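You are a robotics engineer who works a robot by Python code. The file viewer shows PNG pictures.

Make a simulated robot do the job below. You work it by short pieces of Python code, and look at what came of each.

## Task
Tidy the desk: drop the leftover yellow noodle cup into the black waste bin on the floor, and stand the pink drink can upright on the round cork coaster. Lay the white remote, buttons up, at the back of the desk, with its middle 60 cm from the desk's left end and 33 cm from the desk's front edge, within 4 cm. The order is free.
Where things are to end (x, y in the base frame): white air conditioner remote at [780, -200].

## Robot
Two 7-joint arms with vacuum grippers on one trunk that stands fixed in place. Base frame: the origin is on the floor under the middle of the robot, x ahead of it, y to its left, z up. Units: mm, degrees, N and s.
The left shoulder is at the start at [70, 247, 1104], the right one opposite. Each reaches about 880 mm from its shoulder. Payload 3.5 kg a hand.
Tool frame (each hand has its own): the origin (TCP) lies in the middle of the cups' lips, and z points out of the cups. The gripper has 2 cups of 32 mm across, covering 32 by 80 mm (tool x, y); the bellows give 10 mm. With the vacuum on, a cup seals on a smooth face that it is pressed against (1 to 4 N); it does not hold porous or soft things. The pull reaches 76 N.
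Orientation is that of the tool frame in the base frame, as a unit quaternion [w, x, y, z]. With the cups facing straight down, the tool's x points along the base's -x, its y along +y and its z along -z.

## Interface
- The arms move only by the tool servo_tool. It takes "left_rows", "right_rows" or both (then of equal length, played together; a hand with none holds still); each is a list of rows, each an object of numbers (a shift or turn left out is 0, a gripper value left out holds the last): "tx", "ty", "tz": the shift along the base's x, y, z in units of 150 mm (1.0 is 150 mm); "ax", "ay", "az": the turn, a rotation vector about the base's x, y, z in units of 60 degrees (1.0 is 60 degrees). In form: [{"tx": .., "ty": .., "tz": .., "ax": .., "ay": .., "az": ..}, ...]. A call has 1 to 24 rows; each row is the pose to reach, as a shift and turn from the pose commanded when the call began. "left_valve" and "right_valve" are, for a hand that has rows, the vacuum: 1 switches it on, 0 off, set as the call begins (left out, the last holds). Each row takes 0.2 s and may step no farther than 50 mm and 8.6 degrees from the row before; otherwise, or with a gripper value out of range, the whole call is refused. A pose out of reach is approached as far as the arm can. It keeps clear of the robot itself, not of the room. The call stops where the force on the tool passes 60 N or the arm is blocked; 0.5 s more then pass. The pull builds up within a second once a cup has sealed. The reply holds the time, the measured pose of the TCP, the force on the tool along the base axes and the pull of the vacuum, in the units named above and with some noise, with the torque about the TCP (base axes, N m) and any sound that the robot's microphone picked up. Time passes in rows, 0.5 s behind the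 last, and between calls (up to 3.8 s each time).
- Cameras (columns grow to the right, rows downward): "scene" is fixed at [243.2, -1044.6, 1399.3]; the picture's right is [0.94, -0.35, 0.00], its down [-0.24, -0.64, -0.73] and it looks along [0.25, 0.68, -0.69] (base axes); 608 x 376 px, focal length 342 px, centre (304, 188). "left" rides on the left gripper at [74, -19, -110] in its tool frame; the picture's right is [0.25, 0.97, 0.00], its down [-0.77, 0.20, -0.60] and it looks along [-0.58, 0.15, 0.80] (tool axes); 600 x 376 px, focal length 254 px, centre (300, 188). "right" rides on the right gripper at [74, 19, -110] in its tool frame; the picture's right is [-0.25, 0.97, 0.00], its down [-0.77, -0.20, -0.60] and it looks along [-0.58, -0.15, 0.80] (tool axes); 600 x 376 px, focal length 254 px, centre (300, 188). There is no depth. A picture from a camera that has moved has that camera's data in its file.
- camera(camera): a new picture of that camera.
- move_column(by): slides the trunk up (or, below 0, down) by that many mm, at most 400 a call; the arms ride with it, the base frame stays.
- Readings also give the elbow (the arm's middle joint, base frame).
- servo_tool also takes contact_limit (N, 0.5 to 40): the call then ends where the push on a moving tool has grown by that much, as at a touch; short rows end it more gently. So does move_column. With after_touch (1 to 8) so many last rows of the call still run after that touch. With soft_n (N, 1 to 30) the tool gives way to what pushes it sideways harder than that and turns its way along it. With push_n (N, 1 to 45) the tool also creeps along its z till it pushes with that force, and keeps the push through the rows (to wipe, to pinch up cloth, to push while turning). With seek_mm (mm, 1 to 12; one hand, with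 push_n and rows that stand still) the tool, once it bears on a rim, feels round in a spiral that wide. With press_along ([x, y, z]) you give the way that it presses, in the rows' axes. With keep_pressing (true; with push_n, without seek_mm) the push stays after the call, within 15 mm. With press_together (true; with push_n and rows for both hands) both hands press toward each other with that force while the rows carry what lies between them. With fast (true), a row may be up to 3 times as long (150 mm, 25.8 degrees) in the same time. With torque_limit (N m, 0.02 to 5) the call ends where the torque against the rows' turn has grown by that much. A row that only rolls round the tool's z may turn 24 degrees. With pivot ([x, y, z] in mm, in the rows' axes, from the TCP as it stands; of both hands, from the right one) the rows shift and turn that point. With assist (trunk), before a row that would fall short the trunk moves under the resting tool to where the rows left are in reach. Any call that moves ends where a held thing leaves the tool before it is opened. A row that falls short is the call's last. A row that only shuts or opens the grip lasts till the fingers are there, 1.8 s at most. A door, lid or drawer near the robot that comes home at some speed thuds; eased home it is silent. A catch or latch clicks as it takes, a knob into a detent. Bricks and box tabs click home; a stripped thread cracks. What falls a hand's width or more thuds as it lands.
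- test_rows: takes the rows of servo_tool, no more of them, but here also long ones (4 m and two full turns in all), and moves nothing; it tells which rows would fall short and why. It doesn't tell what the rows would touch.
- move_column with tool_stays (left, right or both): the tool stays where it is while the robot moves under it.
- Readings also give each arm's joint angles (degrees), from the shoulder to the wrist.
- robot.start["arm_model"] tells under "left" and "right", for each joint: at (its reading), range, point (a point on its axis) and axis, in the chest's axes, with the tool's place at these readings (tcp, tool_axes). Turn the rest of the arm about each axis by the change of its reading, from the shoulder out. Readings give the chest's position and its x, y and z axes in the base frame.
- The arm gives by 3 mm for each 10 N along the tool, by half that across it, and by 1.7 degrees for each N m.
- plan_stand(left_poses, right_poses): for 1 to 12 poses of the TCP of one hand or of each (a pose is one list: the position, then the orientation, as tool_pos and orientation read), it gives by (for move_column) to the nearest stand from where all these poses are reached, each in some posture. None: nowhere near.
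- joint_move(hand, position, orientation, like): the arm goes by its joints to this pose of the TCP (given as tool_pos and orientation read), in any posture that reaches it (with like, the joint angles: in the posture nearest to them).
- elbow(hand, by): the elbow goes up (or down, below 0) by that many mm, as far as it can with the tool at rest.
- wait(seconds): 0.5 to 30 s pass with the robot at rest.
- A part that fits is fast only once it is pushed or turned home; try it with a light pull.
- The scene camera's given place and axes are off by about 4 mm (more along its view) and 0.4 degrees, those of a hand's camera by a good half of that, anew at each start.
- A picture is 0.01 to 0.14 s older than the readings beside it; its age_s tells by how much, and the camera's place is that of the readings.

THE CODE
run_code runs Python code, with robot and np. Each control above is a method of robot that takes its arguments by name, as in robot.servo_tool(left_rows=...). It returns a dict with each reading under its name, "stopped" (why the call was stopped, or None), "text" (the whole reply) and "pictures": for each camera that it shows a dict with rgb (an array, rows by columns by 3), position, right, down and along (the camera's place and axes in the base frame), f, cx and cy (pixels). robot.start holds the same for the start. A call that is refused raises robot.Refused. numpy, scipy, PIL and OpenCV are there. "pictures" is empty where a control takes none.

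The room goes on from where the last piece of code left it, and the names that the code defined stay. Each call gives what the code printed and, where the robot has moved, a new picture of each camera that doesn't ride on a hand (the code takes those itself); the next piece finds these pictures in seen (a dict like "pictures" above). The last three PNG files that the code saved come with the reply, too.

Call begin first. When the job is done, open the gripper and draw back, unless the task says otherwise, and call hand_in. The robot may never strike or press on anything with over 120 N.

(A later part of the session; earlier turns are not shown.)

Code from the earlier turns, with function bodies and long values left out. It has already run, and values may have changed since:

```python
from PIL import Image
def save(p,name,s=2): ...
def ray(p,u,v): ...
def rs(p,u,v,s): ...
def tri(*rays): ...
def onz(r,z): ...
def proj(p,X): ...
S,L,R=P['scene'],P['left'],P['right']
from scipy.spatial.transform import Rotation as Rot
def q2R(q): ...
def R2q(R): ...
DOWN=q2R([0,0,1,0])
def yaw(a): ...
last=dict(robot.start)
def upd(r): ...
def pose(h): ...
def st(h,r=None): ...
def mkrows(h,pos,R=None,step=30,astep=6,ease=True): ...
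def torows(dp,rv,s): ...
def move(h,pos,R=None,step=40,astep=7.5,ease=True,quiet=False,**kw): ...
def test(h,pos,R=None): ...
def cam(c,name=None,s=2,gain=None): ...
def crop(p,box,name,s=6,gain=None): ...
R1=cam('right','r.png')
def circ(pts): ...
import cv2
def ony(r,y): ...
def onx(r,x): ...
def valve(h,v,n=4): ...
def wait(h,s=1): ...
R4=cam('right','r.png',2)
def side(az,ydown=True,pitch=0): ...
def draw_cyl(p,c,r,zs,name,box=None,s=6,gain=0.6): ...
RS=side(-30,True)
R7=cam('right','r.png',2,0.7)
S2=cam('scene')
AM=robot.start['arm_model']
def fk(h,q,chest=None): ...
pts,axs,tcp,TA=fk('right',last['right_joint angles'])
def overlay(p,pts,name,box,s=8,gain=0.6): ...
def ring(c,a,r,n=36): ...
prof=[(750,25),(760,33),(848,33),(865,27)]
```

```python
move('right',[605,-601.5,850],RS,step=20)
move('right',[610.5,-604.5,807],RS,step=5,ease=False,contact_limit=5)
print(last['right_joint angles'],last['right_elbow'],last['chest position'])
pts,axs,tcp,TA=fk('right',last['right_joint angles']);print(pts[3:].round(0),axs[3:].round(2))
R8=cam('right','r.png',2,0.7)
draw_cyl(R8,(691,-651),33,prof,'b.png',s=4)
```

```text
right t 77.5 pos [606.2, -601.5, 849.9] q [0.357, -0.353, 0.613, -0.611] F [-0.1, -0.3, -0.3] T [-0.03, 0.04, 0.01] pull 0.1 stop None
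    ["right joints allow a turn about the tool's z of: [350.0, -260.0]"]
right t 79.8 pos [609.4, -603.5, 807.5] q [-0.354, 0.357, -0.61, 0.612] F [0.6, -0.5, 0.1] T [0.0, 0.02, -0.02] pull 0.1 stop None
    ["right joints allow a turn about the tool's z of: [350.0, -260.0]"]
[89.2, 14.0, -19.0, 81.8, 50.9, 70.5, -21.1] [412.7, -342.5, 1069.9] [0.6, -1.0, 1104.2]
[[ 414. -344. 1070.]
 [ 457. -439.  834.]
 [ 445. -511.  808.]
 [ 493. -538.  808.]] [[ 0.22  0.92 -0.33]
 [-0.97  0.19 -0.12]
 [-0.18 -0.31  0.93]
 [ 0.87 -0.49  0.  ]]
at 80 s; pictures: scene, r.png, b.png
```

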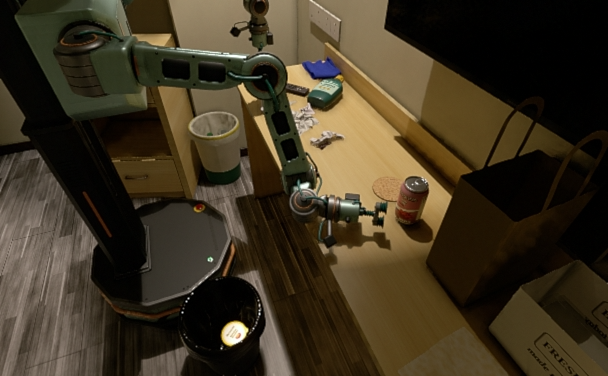

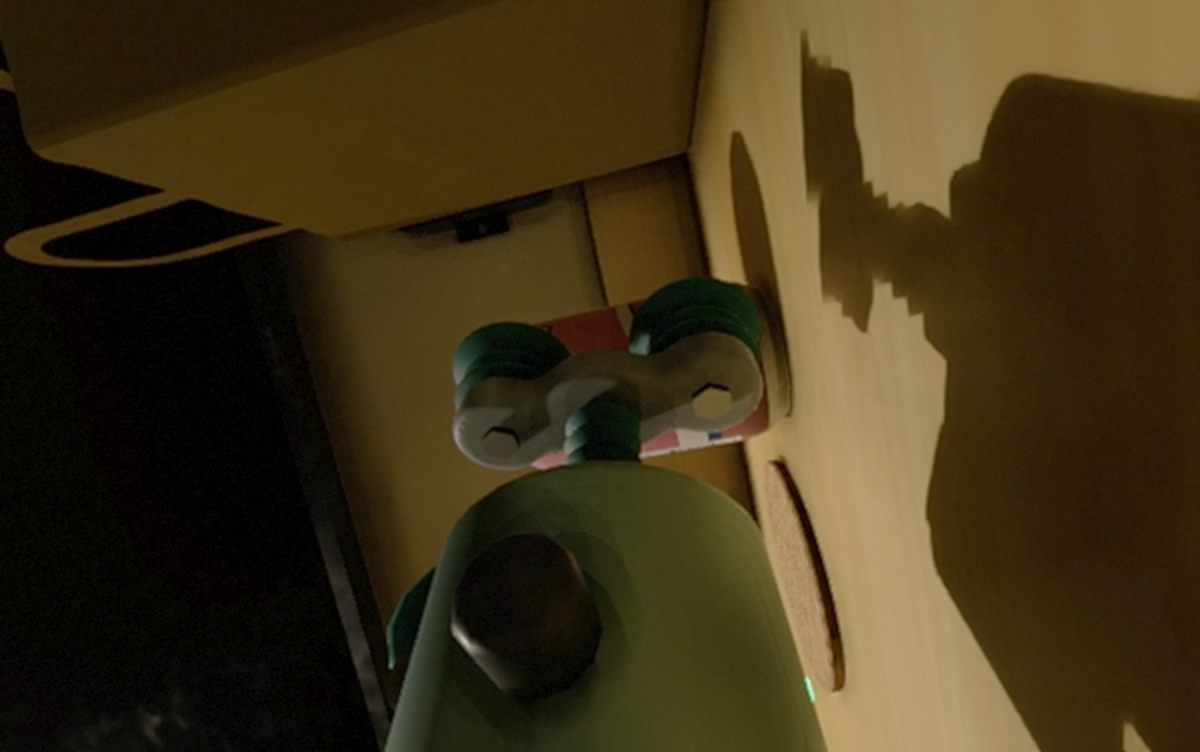

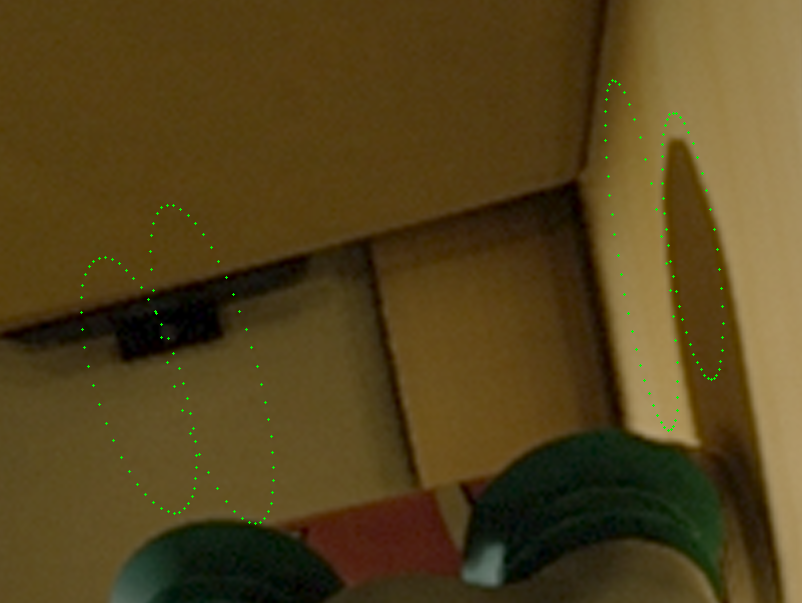

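```python
S3=cam('scene')
wait('right',2)
S4=cam('scene'); R9=cam('right')
crop(S3,(340,150,480,270),'a.png',7,0.7); crop(S4,(340,150,480,270),'b.png',7,0.7); crop(S2,(340,150,480,270),'c.png',7,0.7)
print(np.abs(S3['rgb'].astype(float)-S4['rgb'])[170:230,390:435].mean(),np.abs(S2['rgb'].astype(float)-S4['rgb'])[170:230,390:435].mean())
```

```text
right t 81.8 pos [609.6, -603.7, 807.2] q [-0.354, 0.357, -0.61, 0.612] F [-0.5, -0.2, -0.4] T [0.01, -0.02, 0.02] pull 0.0 stop None
0.7865432098765432 51.6279012345679
at 82 s; pictures: scene, a.png, b.png, c.png
```

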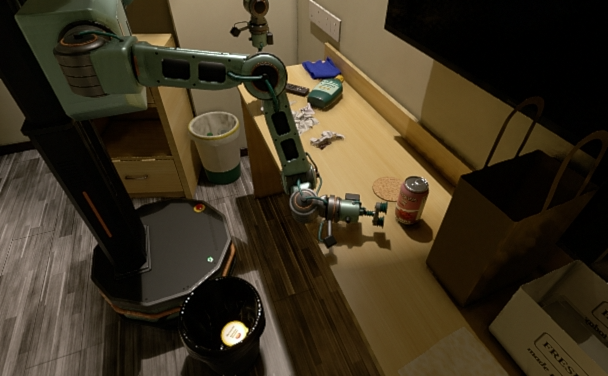

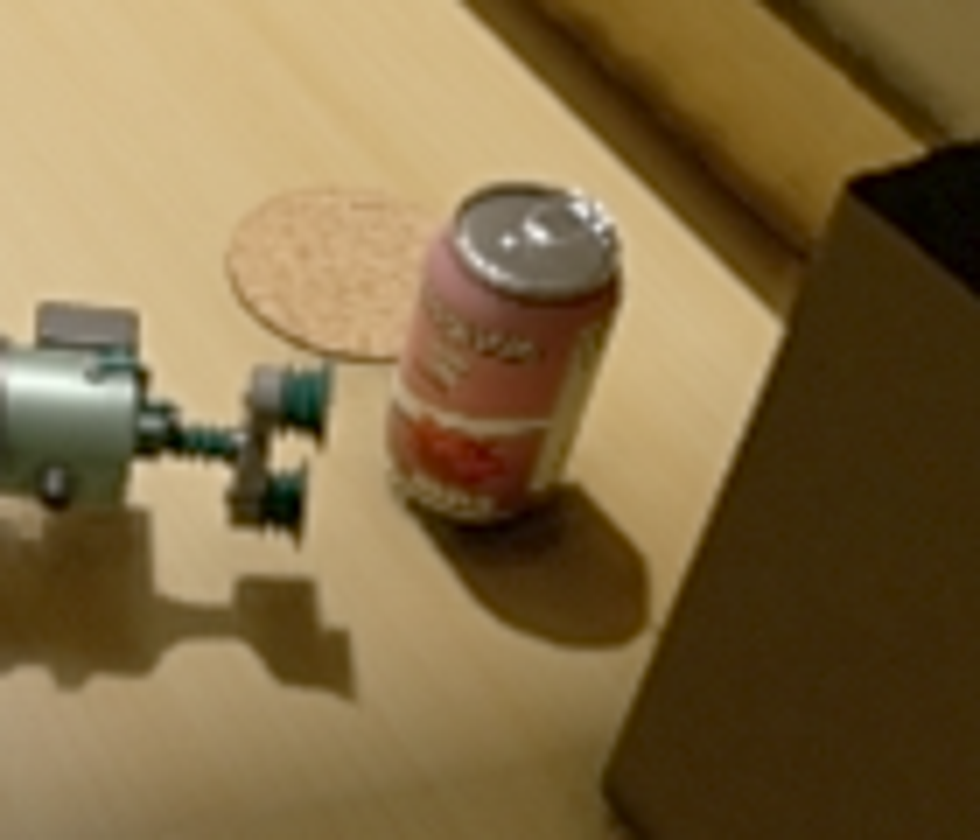

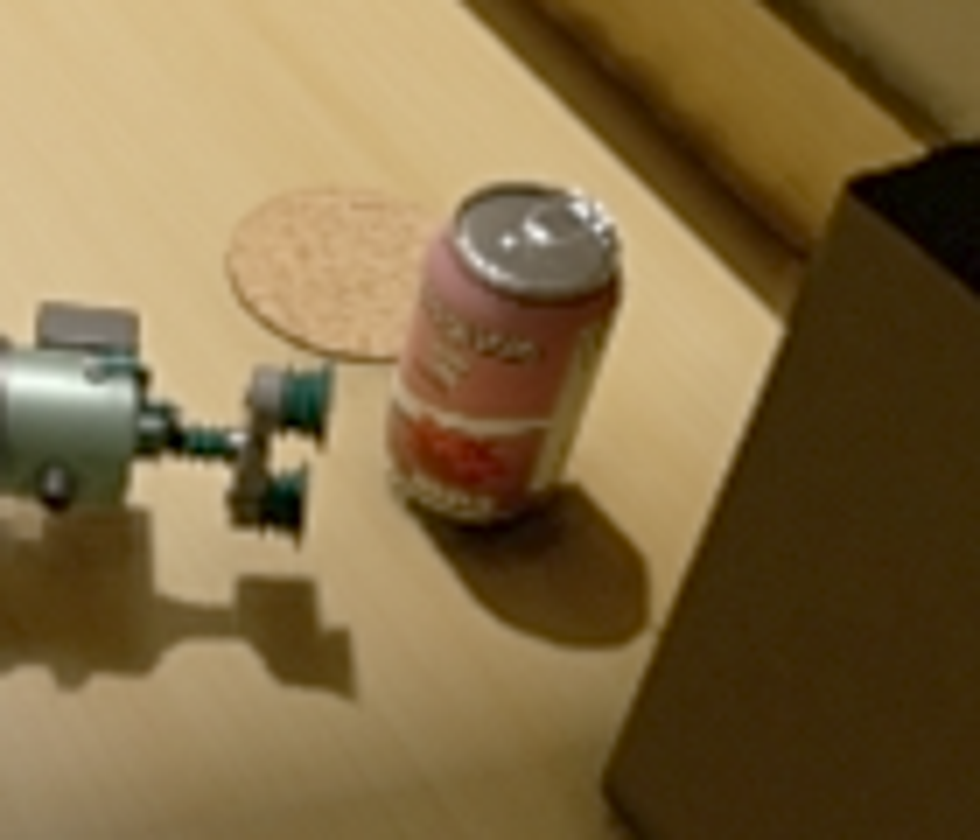

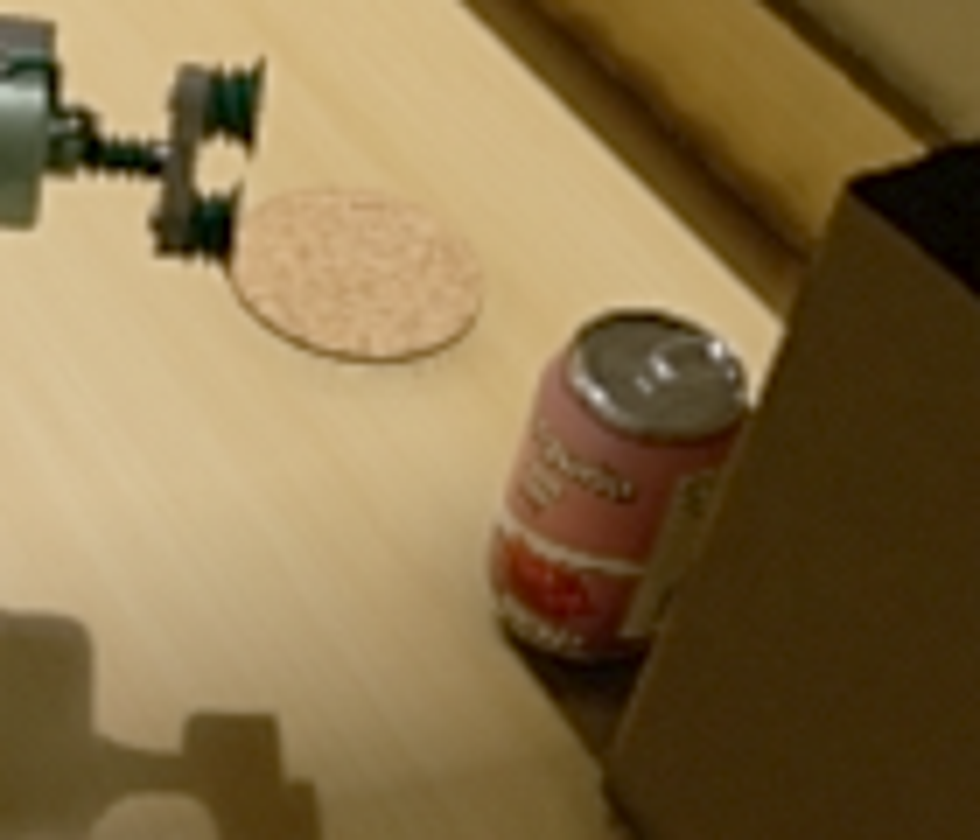

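```python
def rc(p,box,u,v,s): return ray(p,box[0]+(u+.5)/s-.5,box[1]+(v+.5)/s-.5)
old=onz(rc(S2,(340,150),658,372,7),863); new=onz(rc(S4,(340,150),537,240,7),863)
print(old,new,new-old)
def tangent_fit(rays,c0,r0=32.5,fixr=False):
    from scipy.optimize import least_squares
    def f(x):
        out=[]
        for o,d in rays:
            d2=d[:2]/np.linalg.norm(d[:2]);v=x[:2]-o[:2]
            out.append(abs(d2[0]*v[1]-d2[1]*v[0])-(r0 if fixr else x[2]))
        return out
    s=least_squares(f,list(c0)+[r0]); return s.x.round(1),s.fun.round(1)
r7=[rs(R7,u,v,2) for u,v in [(775,73),(880,43),(790,228),(900,202),(980,180)]]
print('old',tangent_fit(r7,(691,-652),32,True))
r9=[rs(R9,u,v,2) for u,v in [(545,323),(630,302),(545,468),(660,455),(740,440)]]
print('new',tangent_fit(r9,(685,-595),32,True))
```

```text
[ 690.2 -656.9  863. ] [ 689.6 -591.9  863. ] [-0.6 65.   0. ]
old (array([ 688.8, -650.6,   32. ]), array([-0.1,  0.1,  0.4,  0.4, -0.9]))
new (array([ 692.2, -584.9,   32. ]), array([-0.4,  0.4, -1.9,  1.1,  0.7]))
at 82 s; pictures: none, as the robot has not moved
```

```python
move('right',[610.3,-540,807],RS,step=15)
R10=cam('right','r.png',2,0.7)
draw_cyl(R10,(690,-586),32,[(750,25),(760,32),(848,32),(863,27)],'b.png',s=4)
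```

```text
right t 83.6 pos [610.1, -540.8, 807.9] q [-0.35, 0.355, -0.613, 0.613] F [-0.5, 0.4, 0.3] T [0.01, 0.0, -0.02] pull 0.1 stop None
    ["right joints allow a turn about the tool's z of: [360.0, -210.0]"]
at 84 s; pictures: scene, r.png, b.png
```

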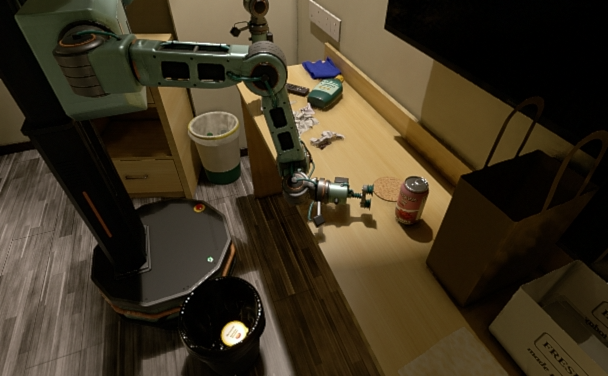

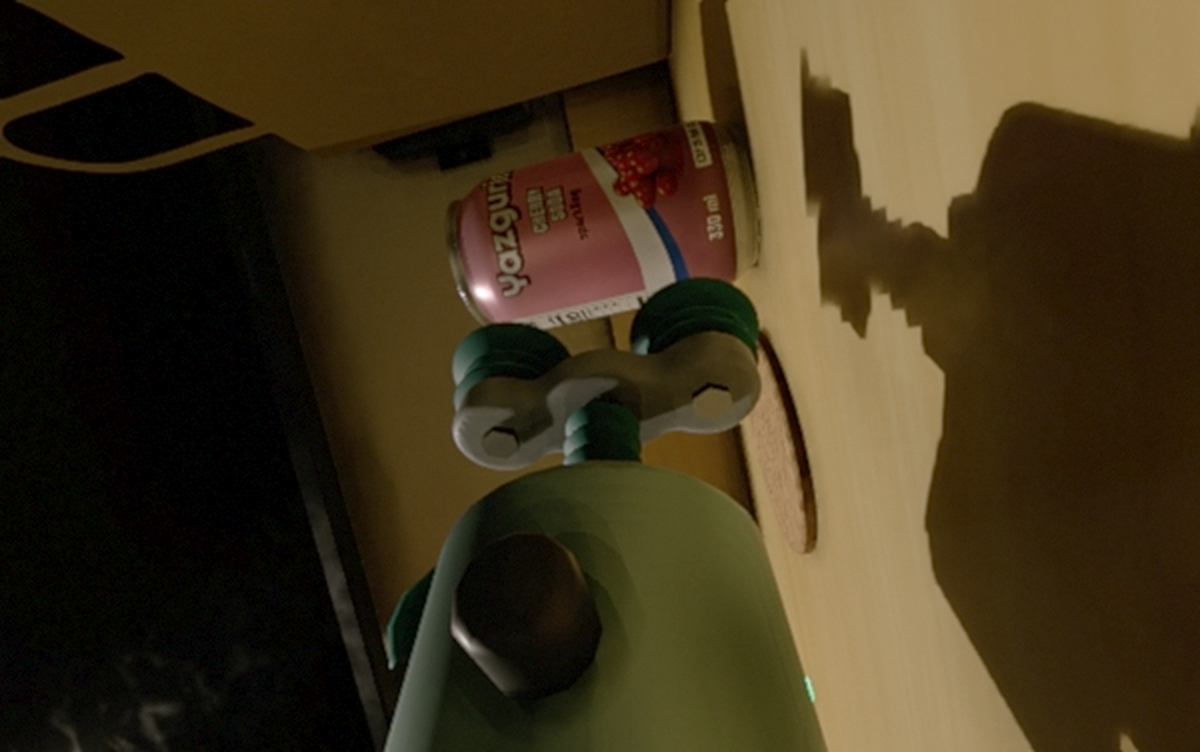

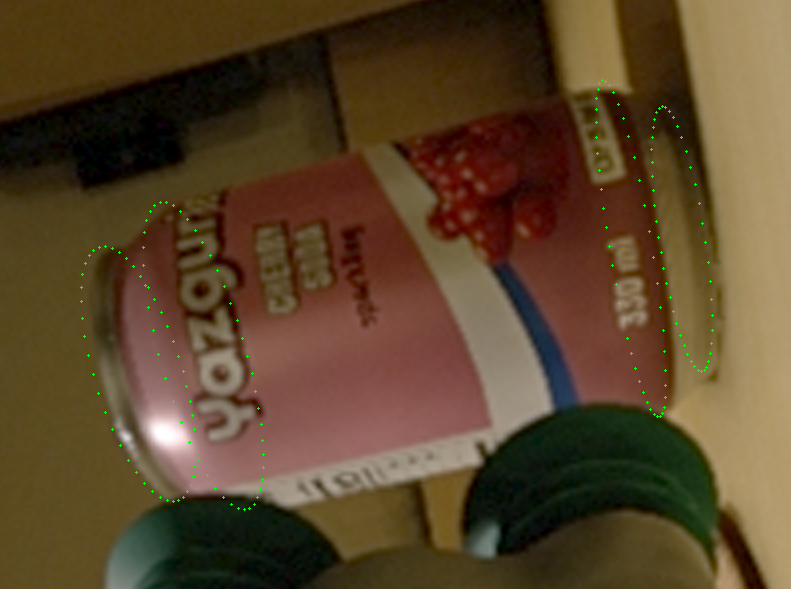

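```python
r10=[rs(R10,u,v,2) for u,v in [(510,171),(580,151),(680,123),(550,328),(630,308)]]
print('new',tangent_fit(r9+r10,(685,-595),32,False),tangent_fit(r9+r10,(685,-595),32,True))
RS=side(-30,True,1.0)
ax=np.array([np.cos(np.radians(-30)),np.sin(np.radians(-30)),0])
C=np.array([690,-585,803.5])
move('right',C-ax*60,RS,step=5,ease=False,contact_limit=4)
move('right',C-ax*42,RS,step=3,ease=False,contact_limit=3)
R11=cam('right','r.png',2,0.7)
draw_cyl(R11,(690,-585),32,[(750,25),(760,32),(845,32),(863,27)],'b.png',s=4)
S5=cam('scene');crop(S5,(280,150,480,270),'a.png',6,0.7)
```

```text
new (array([ 690.5, -585.1,   32. ]), array([-0.7,  0.1, -2.2,  0.9,  0.5, -0. ,  0.3,  0.4,  0.8, -0.1])) (array([ 690.5, -585.1,   32. ]), array([-0.7,  0.1, -2.2,  0.9,  0.5, -0. ,  0.3,  0.4,  0.8, -0.1]))
right t 85.5 pos [638.3, -554.8, 803.7] q [0.351, -0.353, 0.617, -0.61] F [0.6, 0.6, -0.6] T [0.01, 0.01, 0.01] pull 0.0 stop None
    ["right joints allow a turn about the tool's z of: [360.0, -250.0]"]
right t 87.2 pos [653.5, -564.1, 802.8] q [0.352, -0.358, 0.618, -0.606] F [-0.1, -0.2, 0.5] T [-0.01, 0.0, 0.03] pull 0.1 stop None
    ["right joints allow a turn about the tool's z of: [360.0, -250.0]"]
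at 87 s; pictures: scene, r.png, b.png, a.png
```

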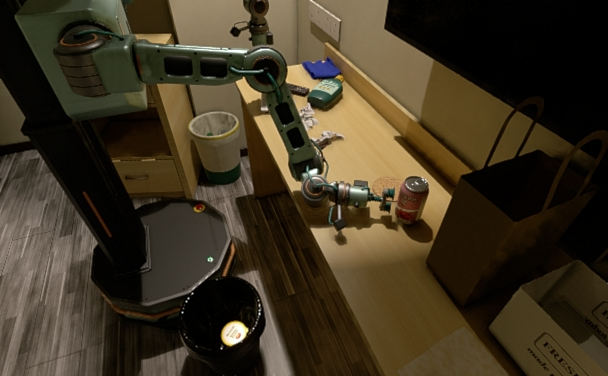

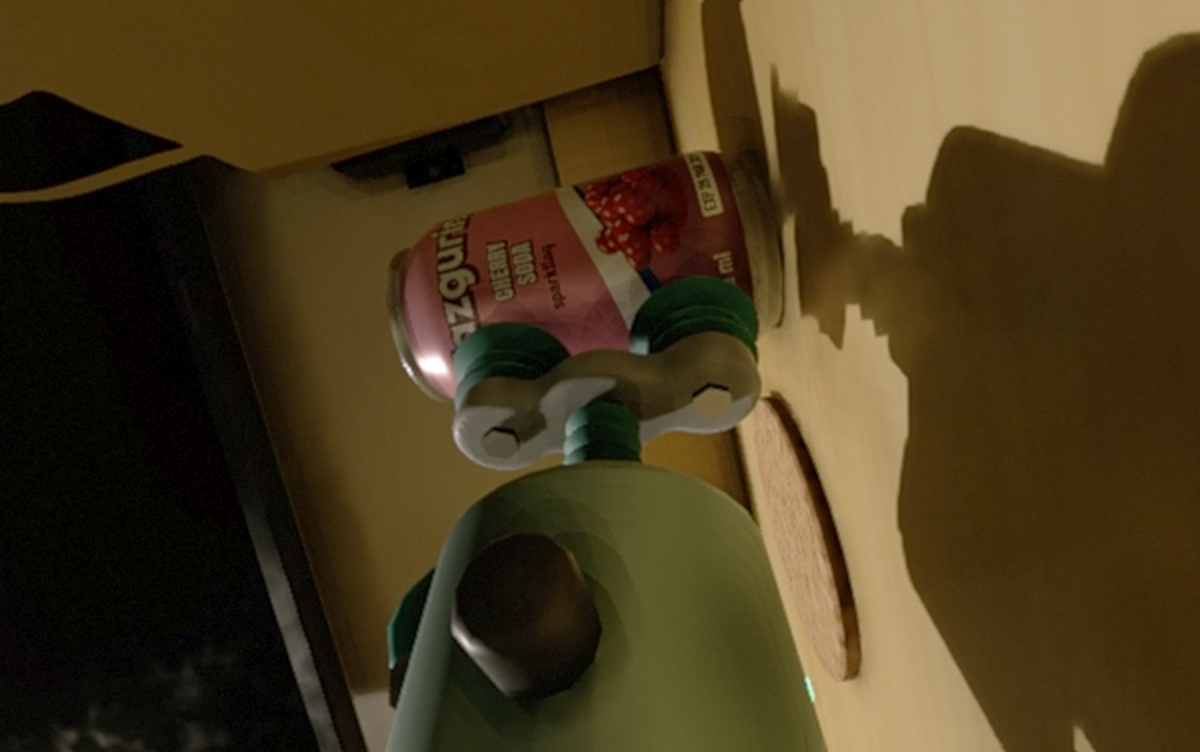

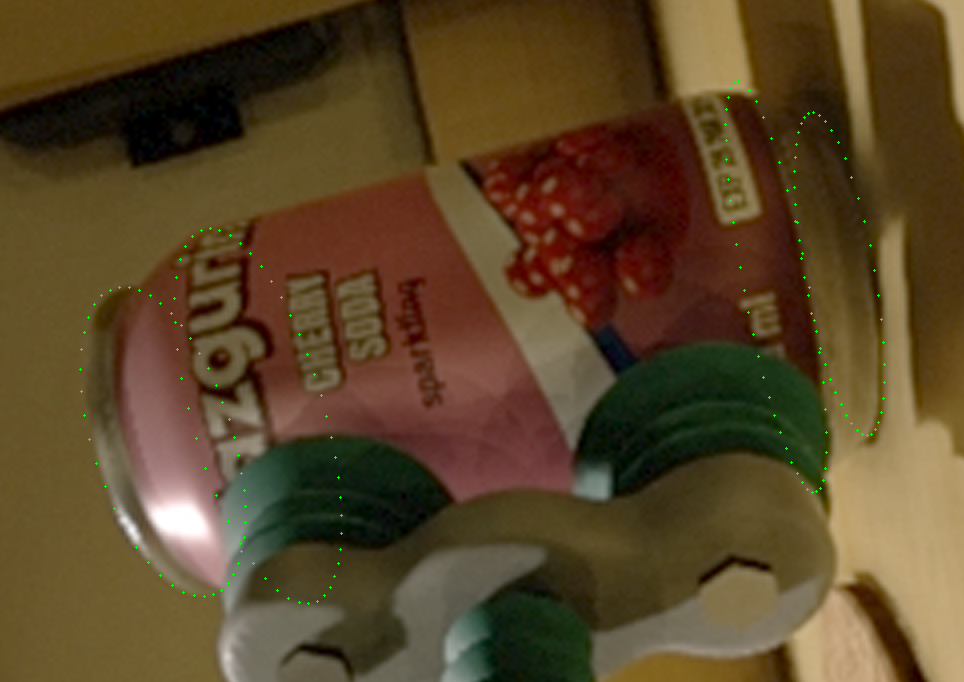

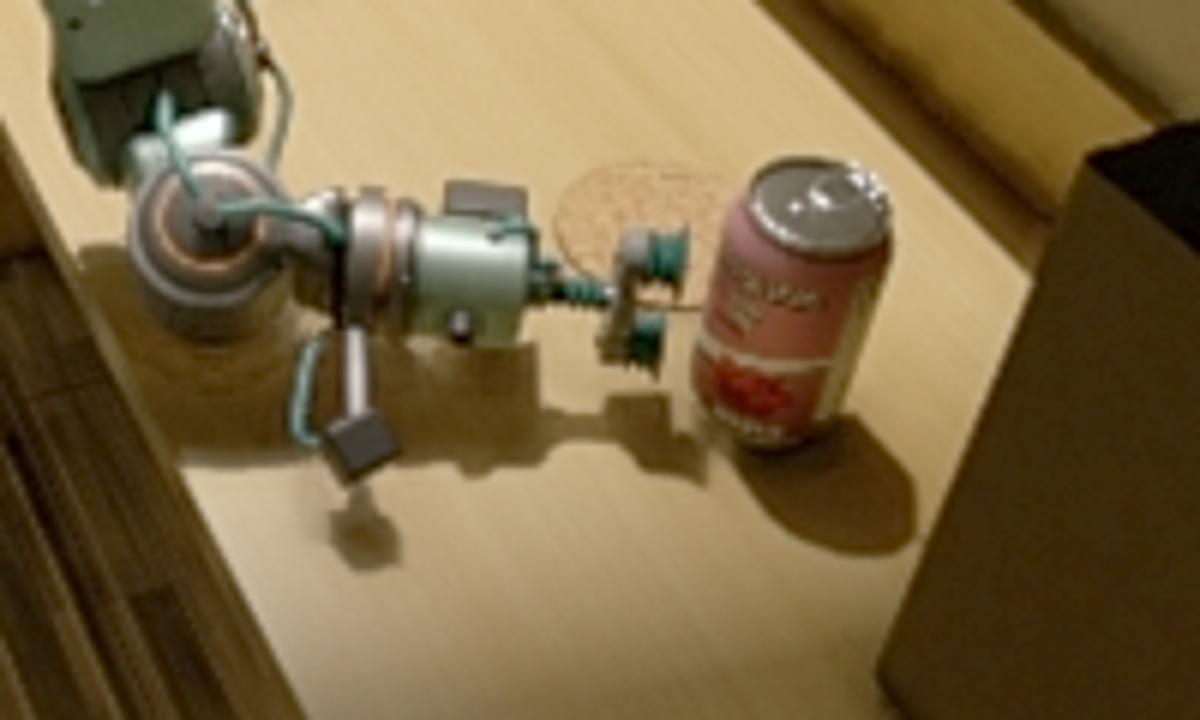

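```python
def rel(h,d,n=3,**kw):
    d=np.array(d,float)
    r=upd(robot.servo_tool(**{h+'_rows':torows(d,np.zeros(3),np.arange(1,n+1)/n)},**kw)); st(h,r); return r
rel('right',ax*6,3,right_valve=1)
for i in range(5):
    r=rel('right',ax*2.5,2)
    if r['right_pull']>5: break
wait('right',1)
R11=cam('right','r.png',2,0.7)
S5=cam('scene');crop(S5,(280,150,480,270),'a.png',6,0.7)
```

```text
right t 88.2 pos [659.1, -566.7, 803.0] q [0.351, -0.358, 0.618, -0.605] F [0.6, 0.6, -0.3] T [0.03, 0.02, 0.0] pull 0.0 stop None
right t 88.9 pos [659.1, -568.7, 802.3] q [0.352, -0.358, 0.618, -0.606] F [-0.3, 0.9, 0.1] T [0.03, 0.01, -0.01] pull 0.0 stop None
right t 89.8 pos [661.1, -569.9, 802.1] q [0.352, -0.358, 0.618, -0.606] F [0.2, -0.4, 0.0] T [-0.01, 0.0, -0.01] pull 0.2 stop None
right t 90.5 pos [666.1, -570.7, 802.1] q [0.352, -0.358, 0.618, -0.606] F [1.4, -0.2, 0.5] T [-0.08, -0.05, -0.02] pull 48.8 stop None
right t 91.5 pos [666.3, -570.8, 802.2] q [0.351, -0.358, 0.618, -0.605] F [-0.2, -0.8, 0.2] T [-0.01, 0.07, 0.02] pull 75.6 stop None
at 92 s; pictures: scene, r.png, a.png
```

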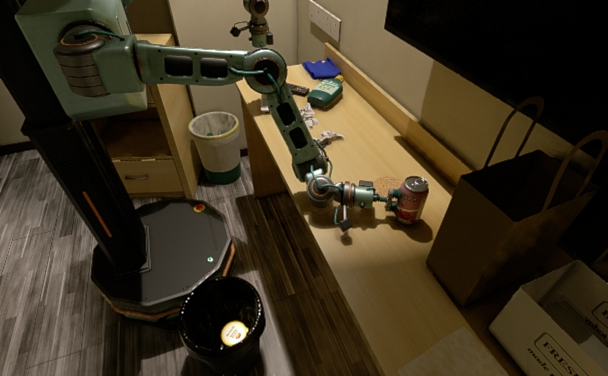

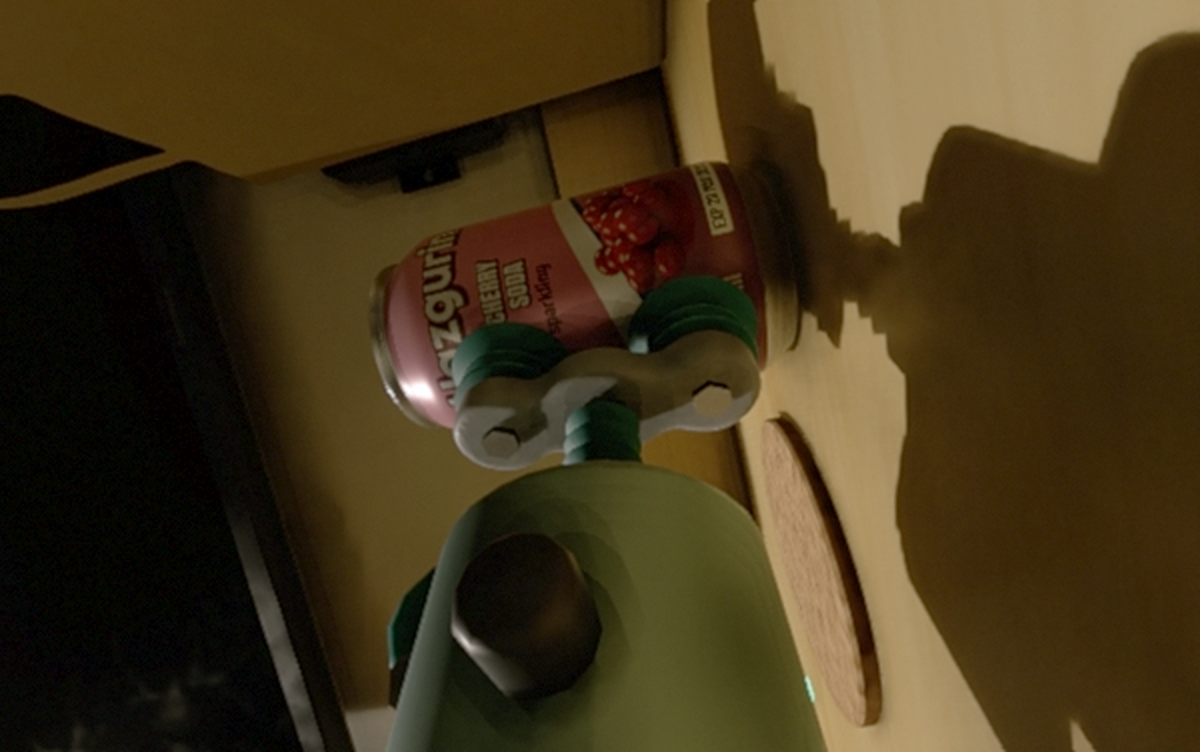

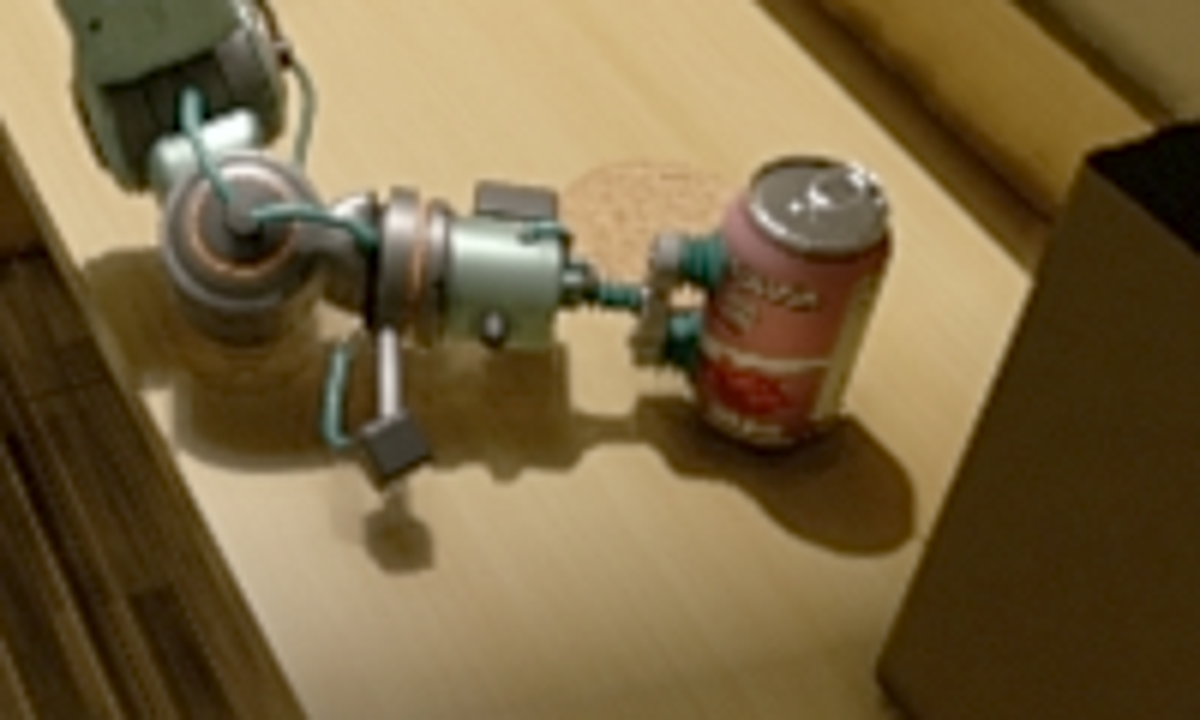

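```python
pg,Rg=pose('right')
move('right',pg+[0,0,35],None,step=7)
wait('right',0.6)
test('right',[684.3,-468.8,808],None)
move('right',[684.3,-468.8,835],None,step=14)
print(last['right_joint angles'],last['right_elbow'],last['chest position'])
pts,axs,tcp,TA=fk('right',last['right_joint angles']);print(pts[3:].round(0),axs[3:].round(2))
R12=cam('right','r.png',2,0.7)
S5=cam('scene');crop(S5,(280,110,480,240),'a.png',6,0.7)
```

```text
right t 93.4 pos [666.7, -570.0, 838.1] q [0.351, -0.358, 0.618, -0.605] F [0.8, -1.1, -3.4] T [0.03, 0.08, 0.01] pull 75.4 stop None
    ["right joints allow a turn about the tool's z of: [360.0, -250.0]"]
right t 94.0 pos [666.6, -569.9, 837.8] q [0.351, -0.358, 0.618, -0.605] F [0.6, -0.3, -3.3] T [0.01, 0.1, -0.01] pull 76.3 stop None
every row is in reach
right t 96.6 pos [683.2, -469.5, 834.8] q [0.353, -0.357, 0.617, -0.606] F [0.7, 0.6, -3.5] T [0.03, 0.1, 0.01] pull 75.4 stop None
    ["right joints allow a turn about the tool's z of: [360.0, -180.0]"]
[95.4, 1.9, -9.0, 82.9, 58.1, 58.3, -25.7] [428.5, -265.4, 1105.8] [0.8, -0.9, 1104.2]
[[ 429. -264. 1108.]
 [ 513. -305.  867.]
 [ 519. -377.  838.]
 [ 566. -404.  837.]] [[ 0.05  0.99 -0.15]
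 [-0.98  0.01 -0.22]
 [-0.2  -0.39  0.9 ]
 [ 0.87 -0.5  -0.02]]
at 97 s; pictures: scene, r.png, a.png
```

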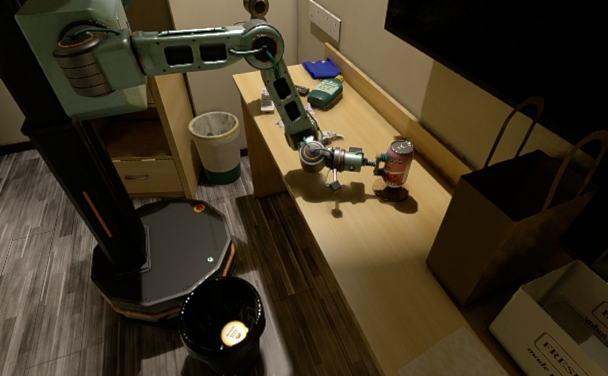

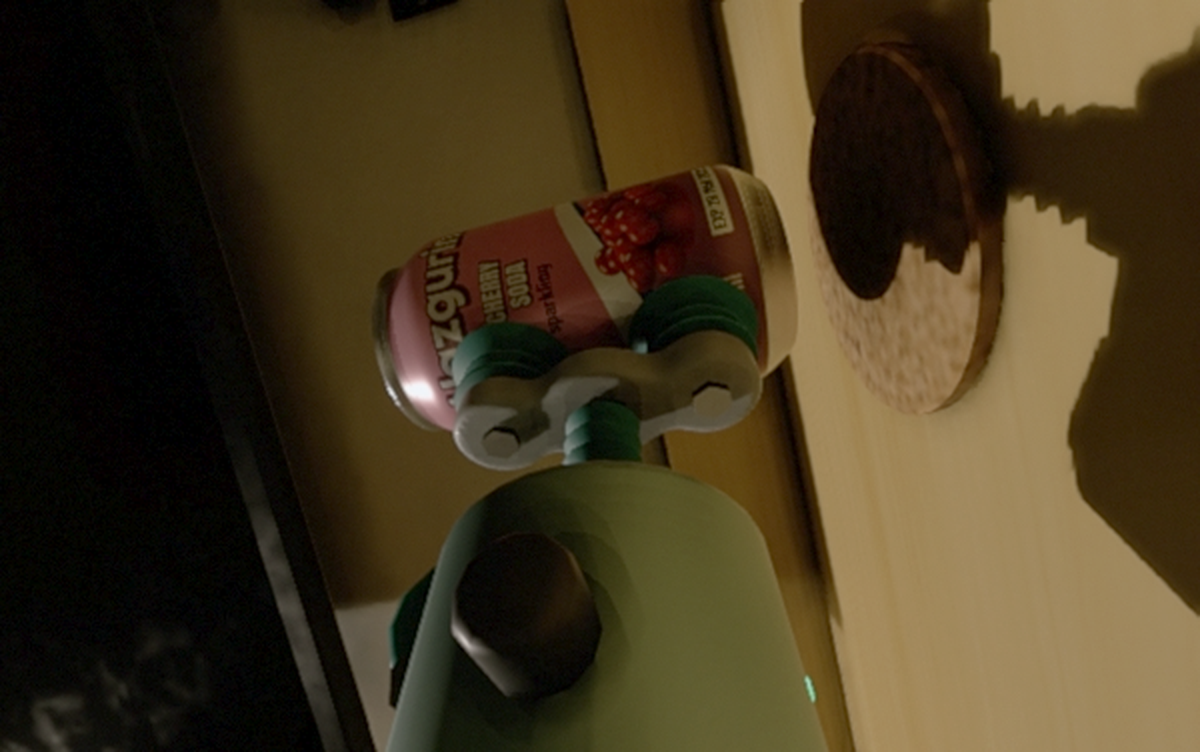

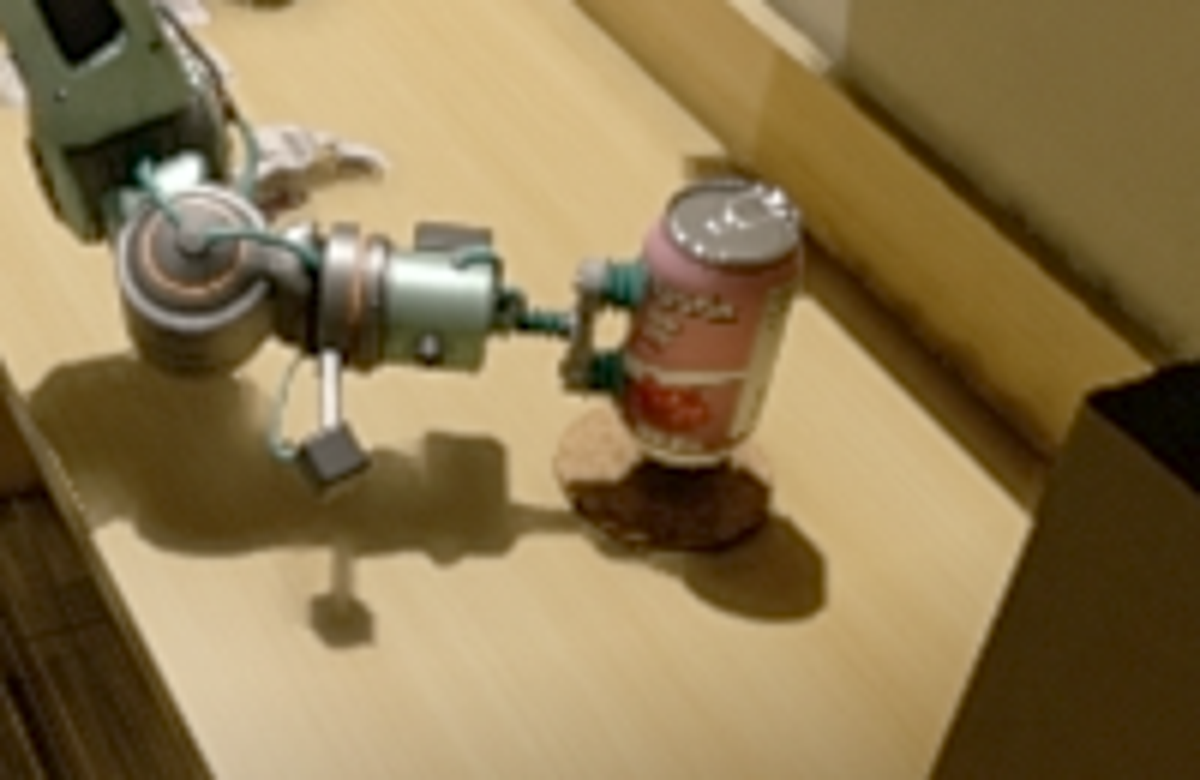

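```python
for z in (753,755):
    print('coaster',circ([onz(rs(R12,u,v,2),z) for u,v in [(868,48),(811,150),(825,290),(905,412),(965,370),(980,280),(955,150),(915,75),(860,375)]]))
move('right',[684,-468.8,818],None,step=5)
move('right',[684,-468.8,800],None,step=1.2,ease=False,contact_limit=3.5)
wait('right',0.6)
R13=cam('right','r.png',2,0.7)
S5=cam('scene');crop(S5,(280,110,480,240),'a.png',6,0.7)
```

```text
coaster (array([ 710.2, -481.8]), np.float64(49.8), array([ 0.2,  1.2, -1.3, -0. ,  0.7,  0.5, -0.9, -0.7,  0.2]))
coaster (array([ 705.1, -481.8]), np.float64(48.2), array([ 0.2,  1.2, -1.2, -0.1,  0.6,  0.6, -0.9, -0.7,  0.2]))
right t 98.2 pos [683.1, -468.8, 818.6] q [0.353, -0.357, 0.617, -0.606] F [-0.1, 0.4, -4.0] T [0.01, 0.09, 0.02] pull 75.6 stop None
    ["right joints allow a turn about the tool's z of: [360.0, -160.0]"]
right t 101.1 pos [683.6, -468.4, 808.0] q [0.354, -0.357, 0.615, -0.608] F [-0.5, 0.3, -0.2] T [-0.03, -0.08, 0.02] pull 75.6 stop stopped in row 12 (right hand): the force on the tool changed by as much as was asked; the commanded pose now lies on the row's line, as far along as the tool got
    ["right joints allow a turn about the tool's z of: [360.0, -160.0]", "stopped in row 12 (right hand): the force on the tool changed by as much as was asked; the commanded pose now lies on the row's line, as far along as the tool got"]
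right t 101.7 pos [683.6, -468.4, 808.0] q [0.354, -0.357, 0.615, -0.608] F [1.0, 0.0, -0.1] T [-0.05, -0.12, 0.03] pull 75.2 stop None
at 102 s; pictures: scene, r.png, a.png
```

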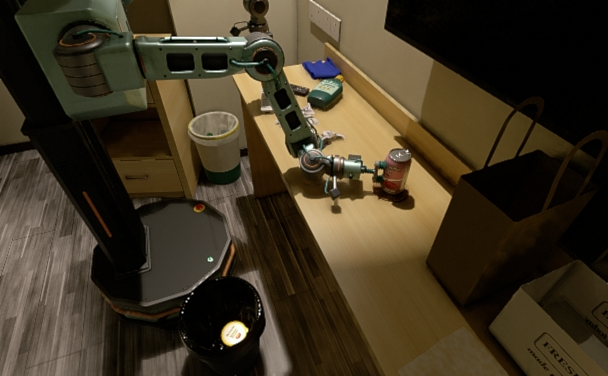

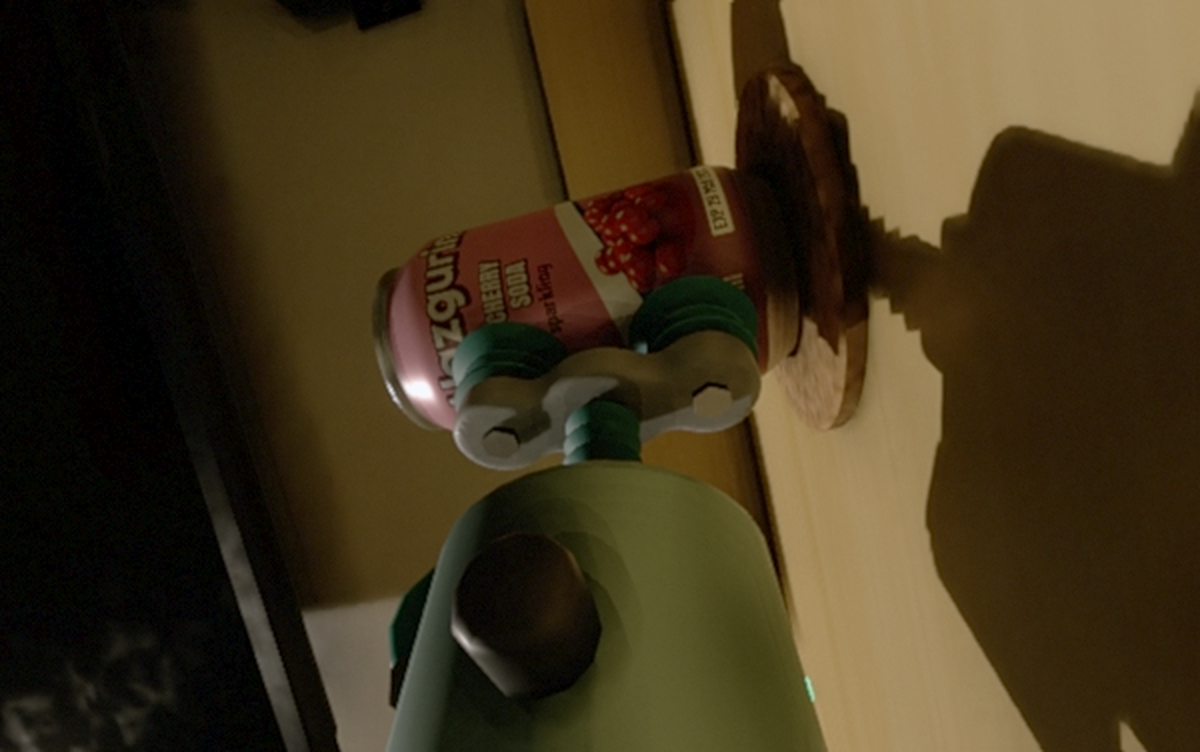

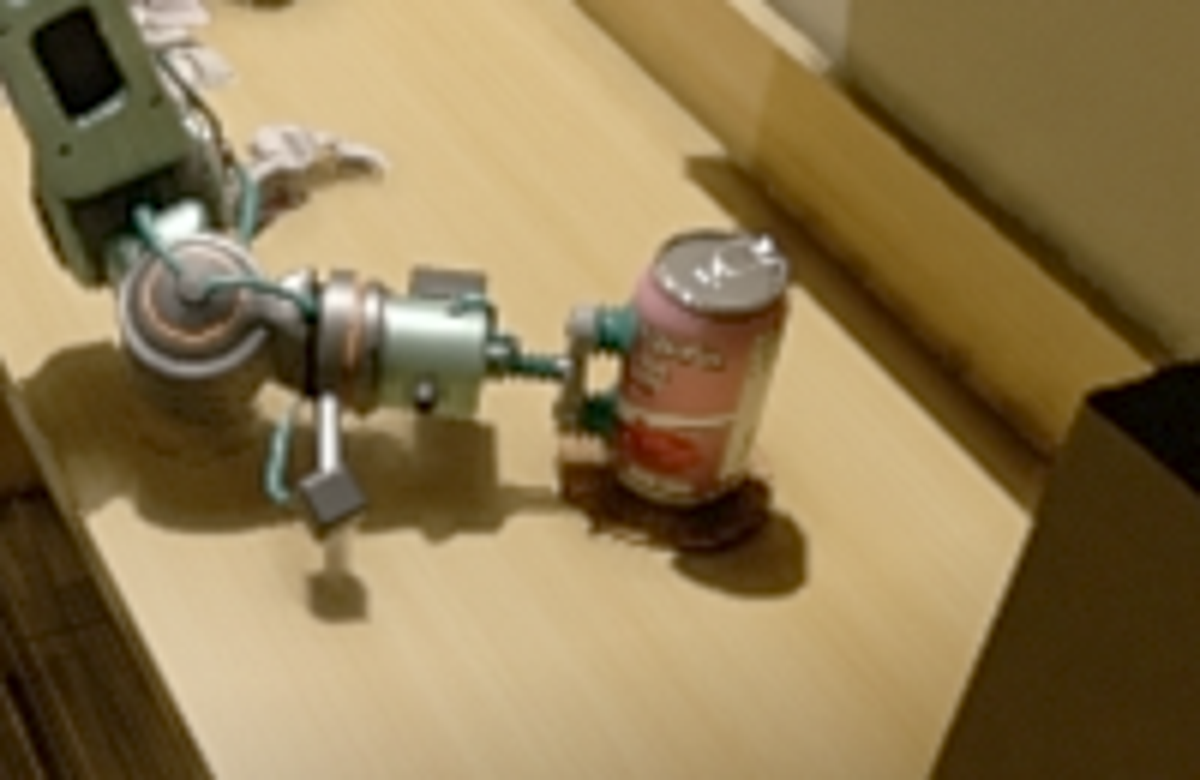

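```python
valve('right',0,6)
p,_=pose('right')
move('right',p-ax*20,None,step=4)
move('right',p-ax*70+[0,0,25],None,step=15)
move('right',p-ax*90+[0,0,130],None,step=25)
R14=cam('right','r.png',2,0.7)
S5=cam('scene');crop(S5,(280,110,480,240),'a.png',6,0.7)
print(last['right_joint angles'],last['right_elbow'],last['chest position'])
```

```text
right t 103.6 pos [685.4, -470.3, 807.3] q [0.352, -0.358, 0.617, -0.606] F [-0.1, -0.6, -0.3] T [-0.04, 0.0, 0.03] pull 0.1 stop None
right t 105.7 pos [667.6, -459.7, 807.8] q [0.353, -0.358, 0.618, -0.605] F [0.3, 0.8, 0.1] T [-0.01, 0.03, 0.02] pull 0.0 stop None
    ["right joints allow a turn about the tool's z of: [360.0, -160.0]"]
right t 107.3 pos [624.0, -434.0, 831.7] q [0.352, -0.359, 0.617, -0.605] F [0.2, 0.0, -0.5] T [-0.01, -0.01, 0.02] pull 0.1 stop None
    ["right joints allow a turn about the tool's z of: [170.0, -190.0]"]
right t 109.1 pos [608.3, -425.0, 938.1] q [0.353, -0.358, 0.618, -0.605] F [0.1, 0.3, 1.0] T [0.0, 0.05, 0.0] pull 0.1 stop None
    ["right joints allow a turn about the tool's z of: [170.0, -180.0]"]
[106.3, -13.6, -16.1, 112.2, 75.7, 53.4, 7.1] [412.7, -171.1, 1177.7] [0.9, -0.4, 1109.2]
at 109 s; pictures: scene, r.png, a.png
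```

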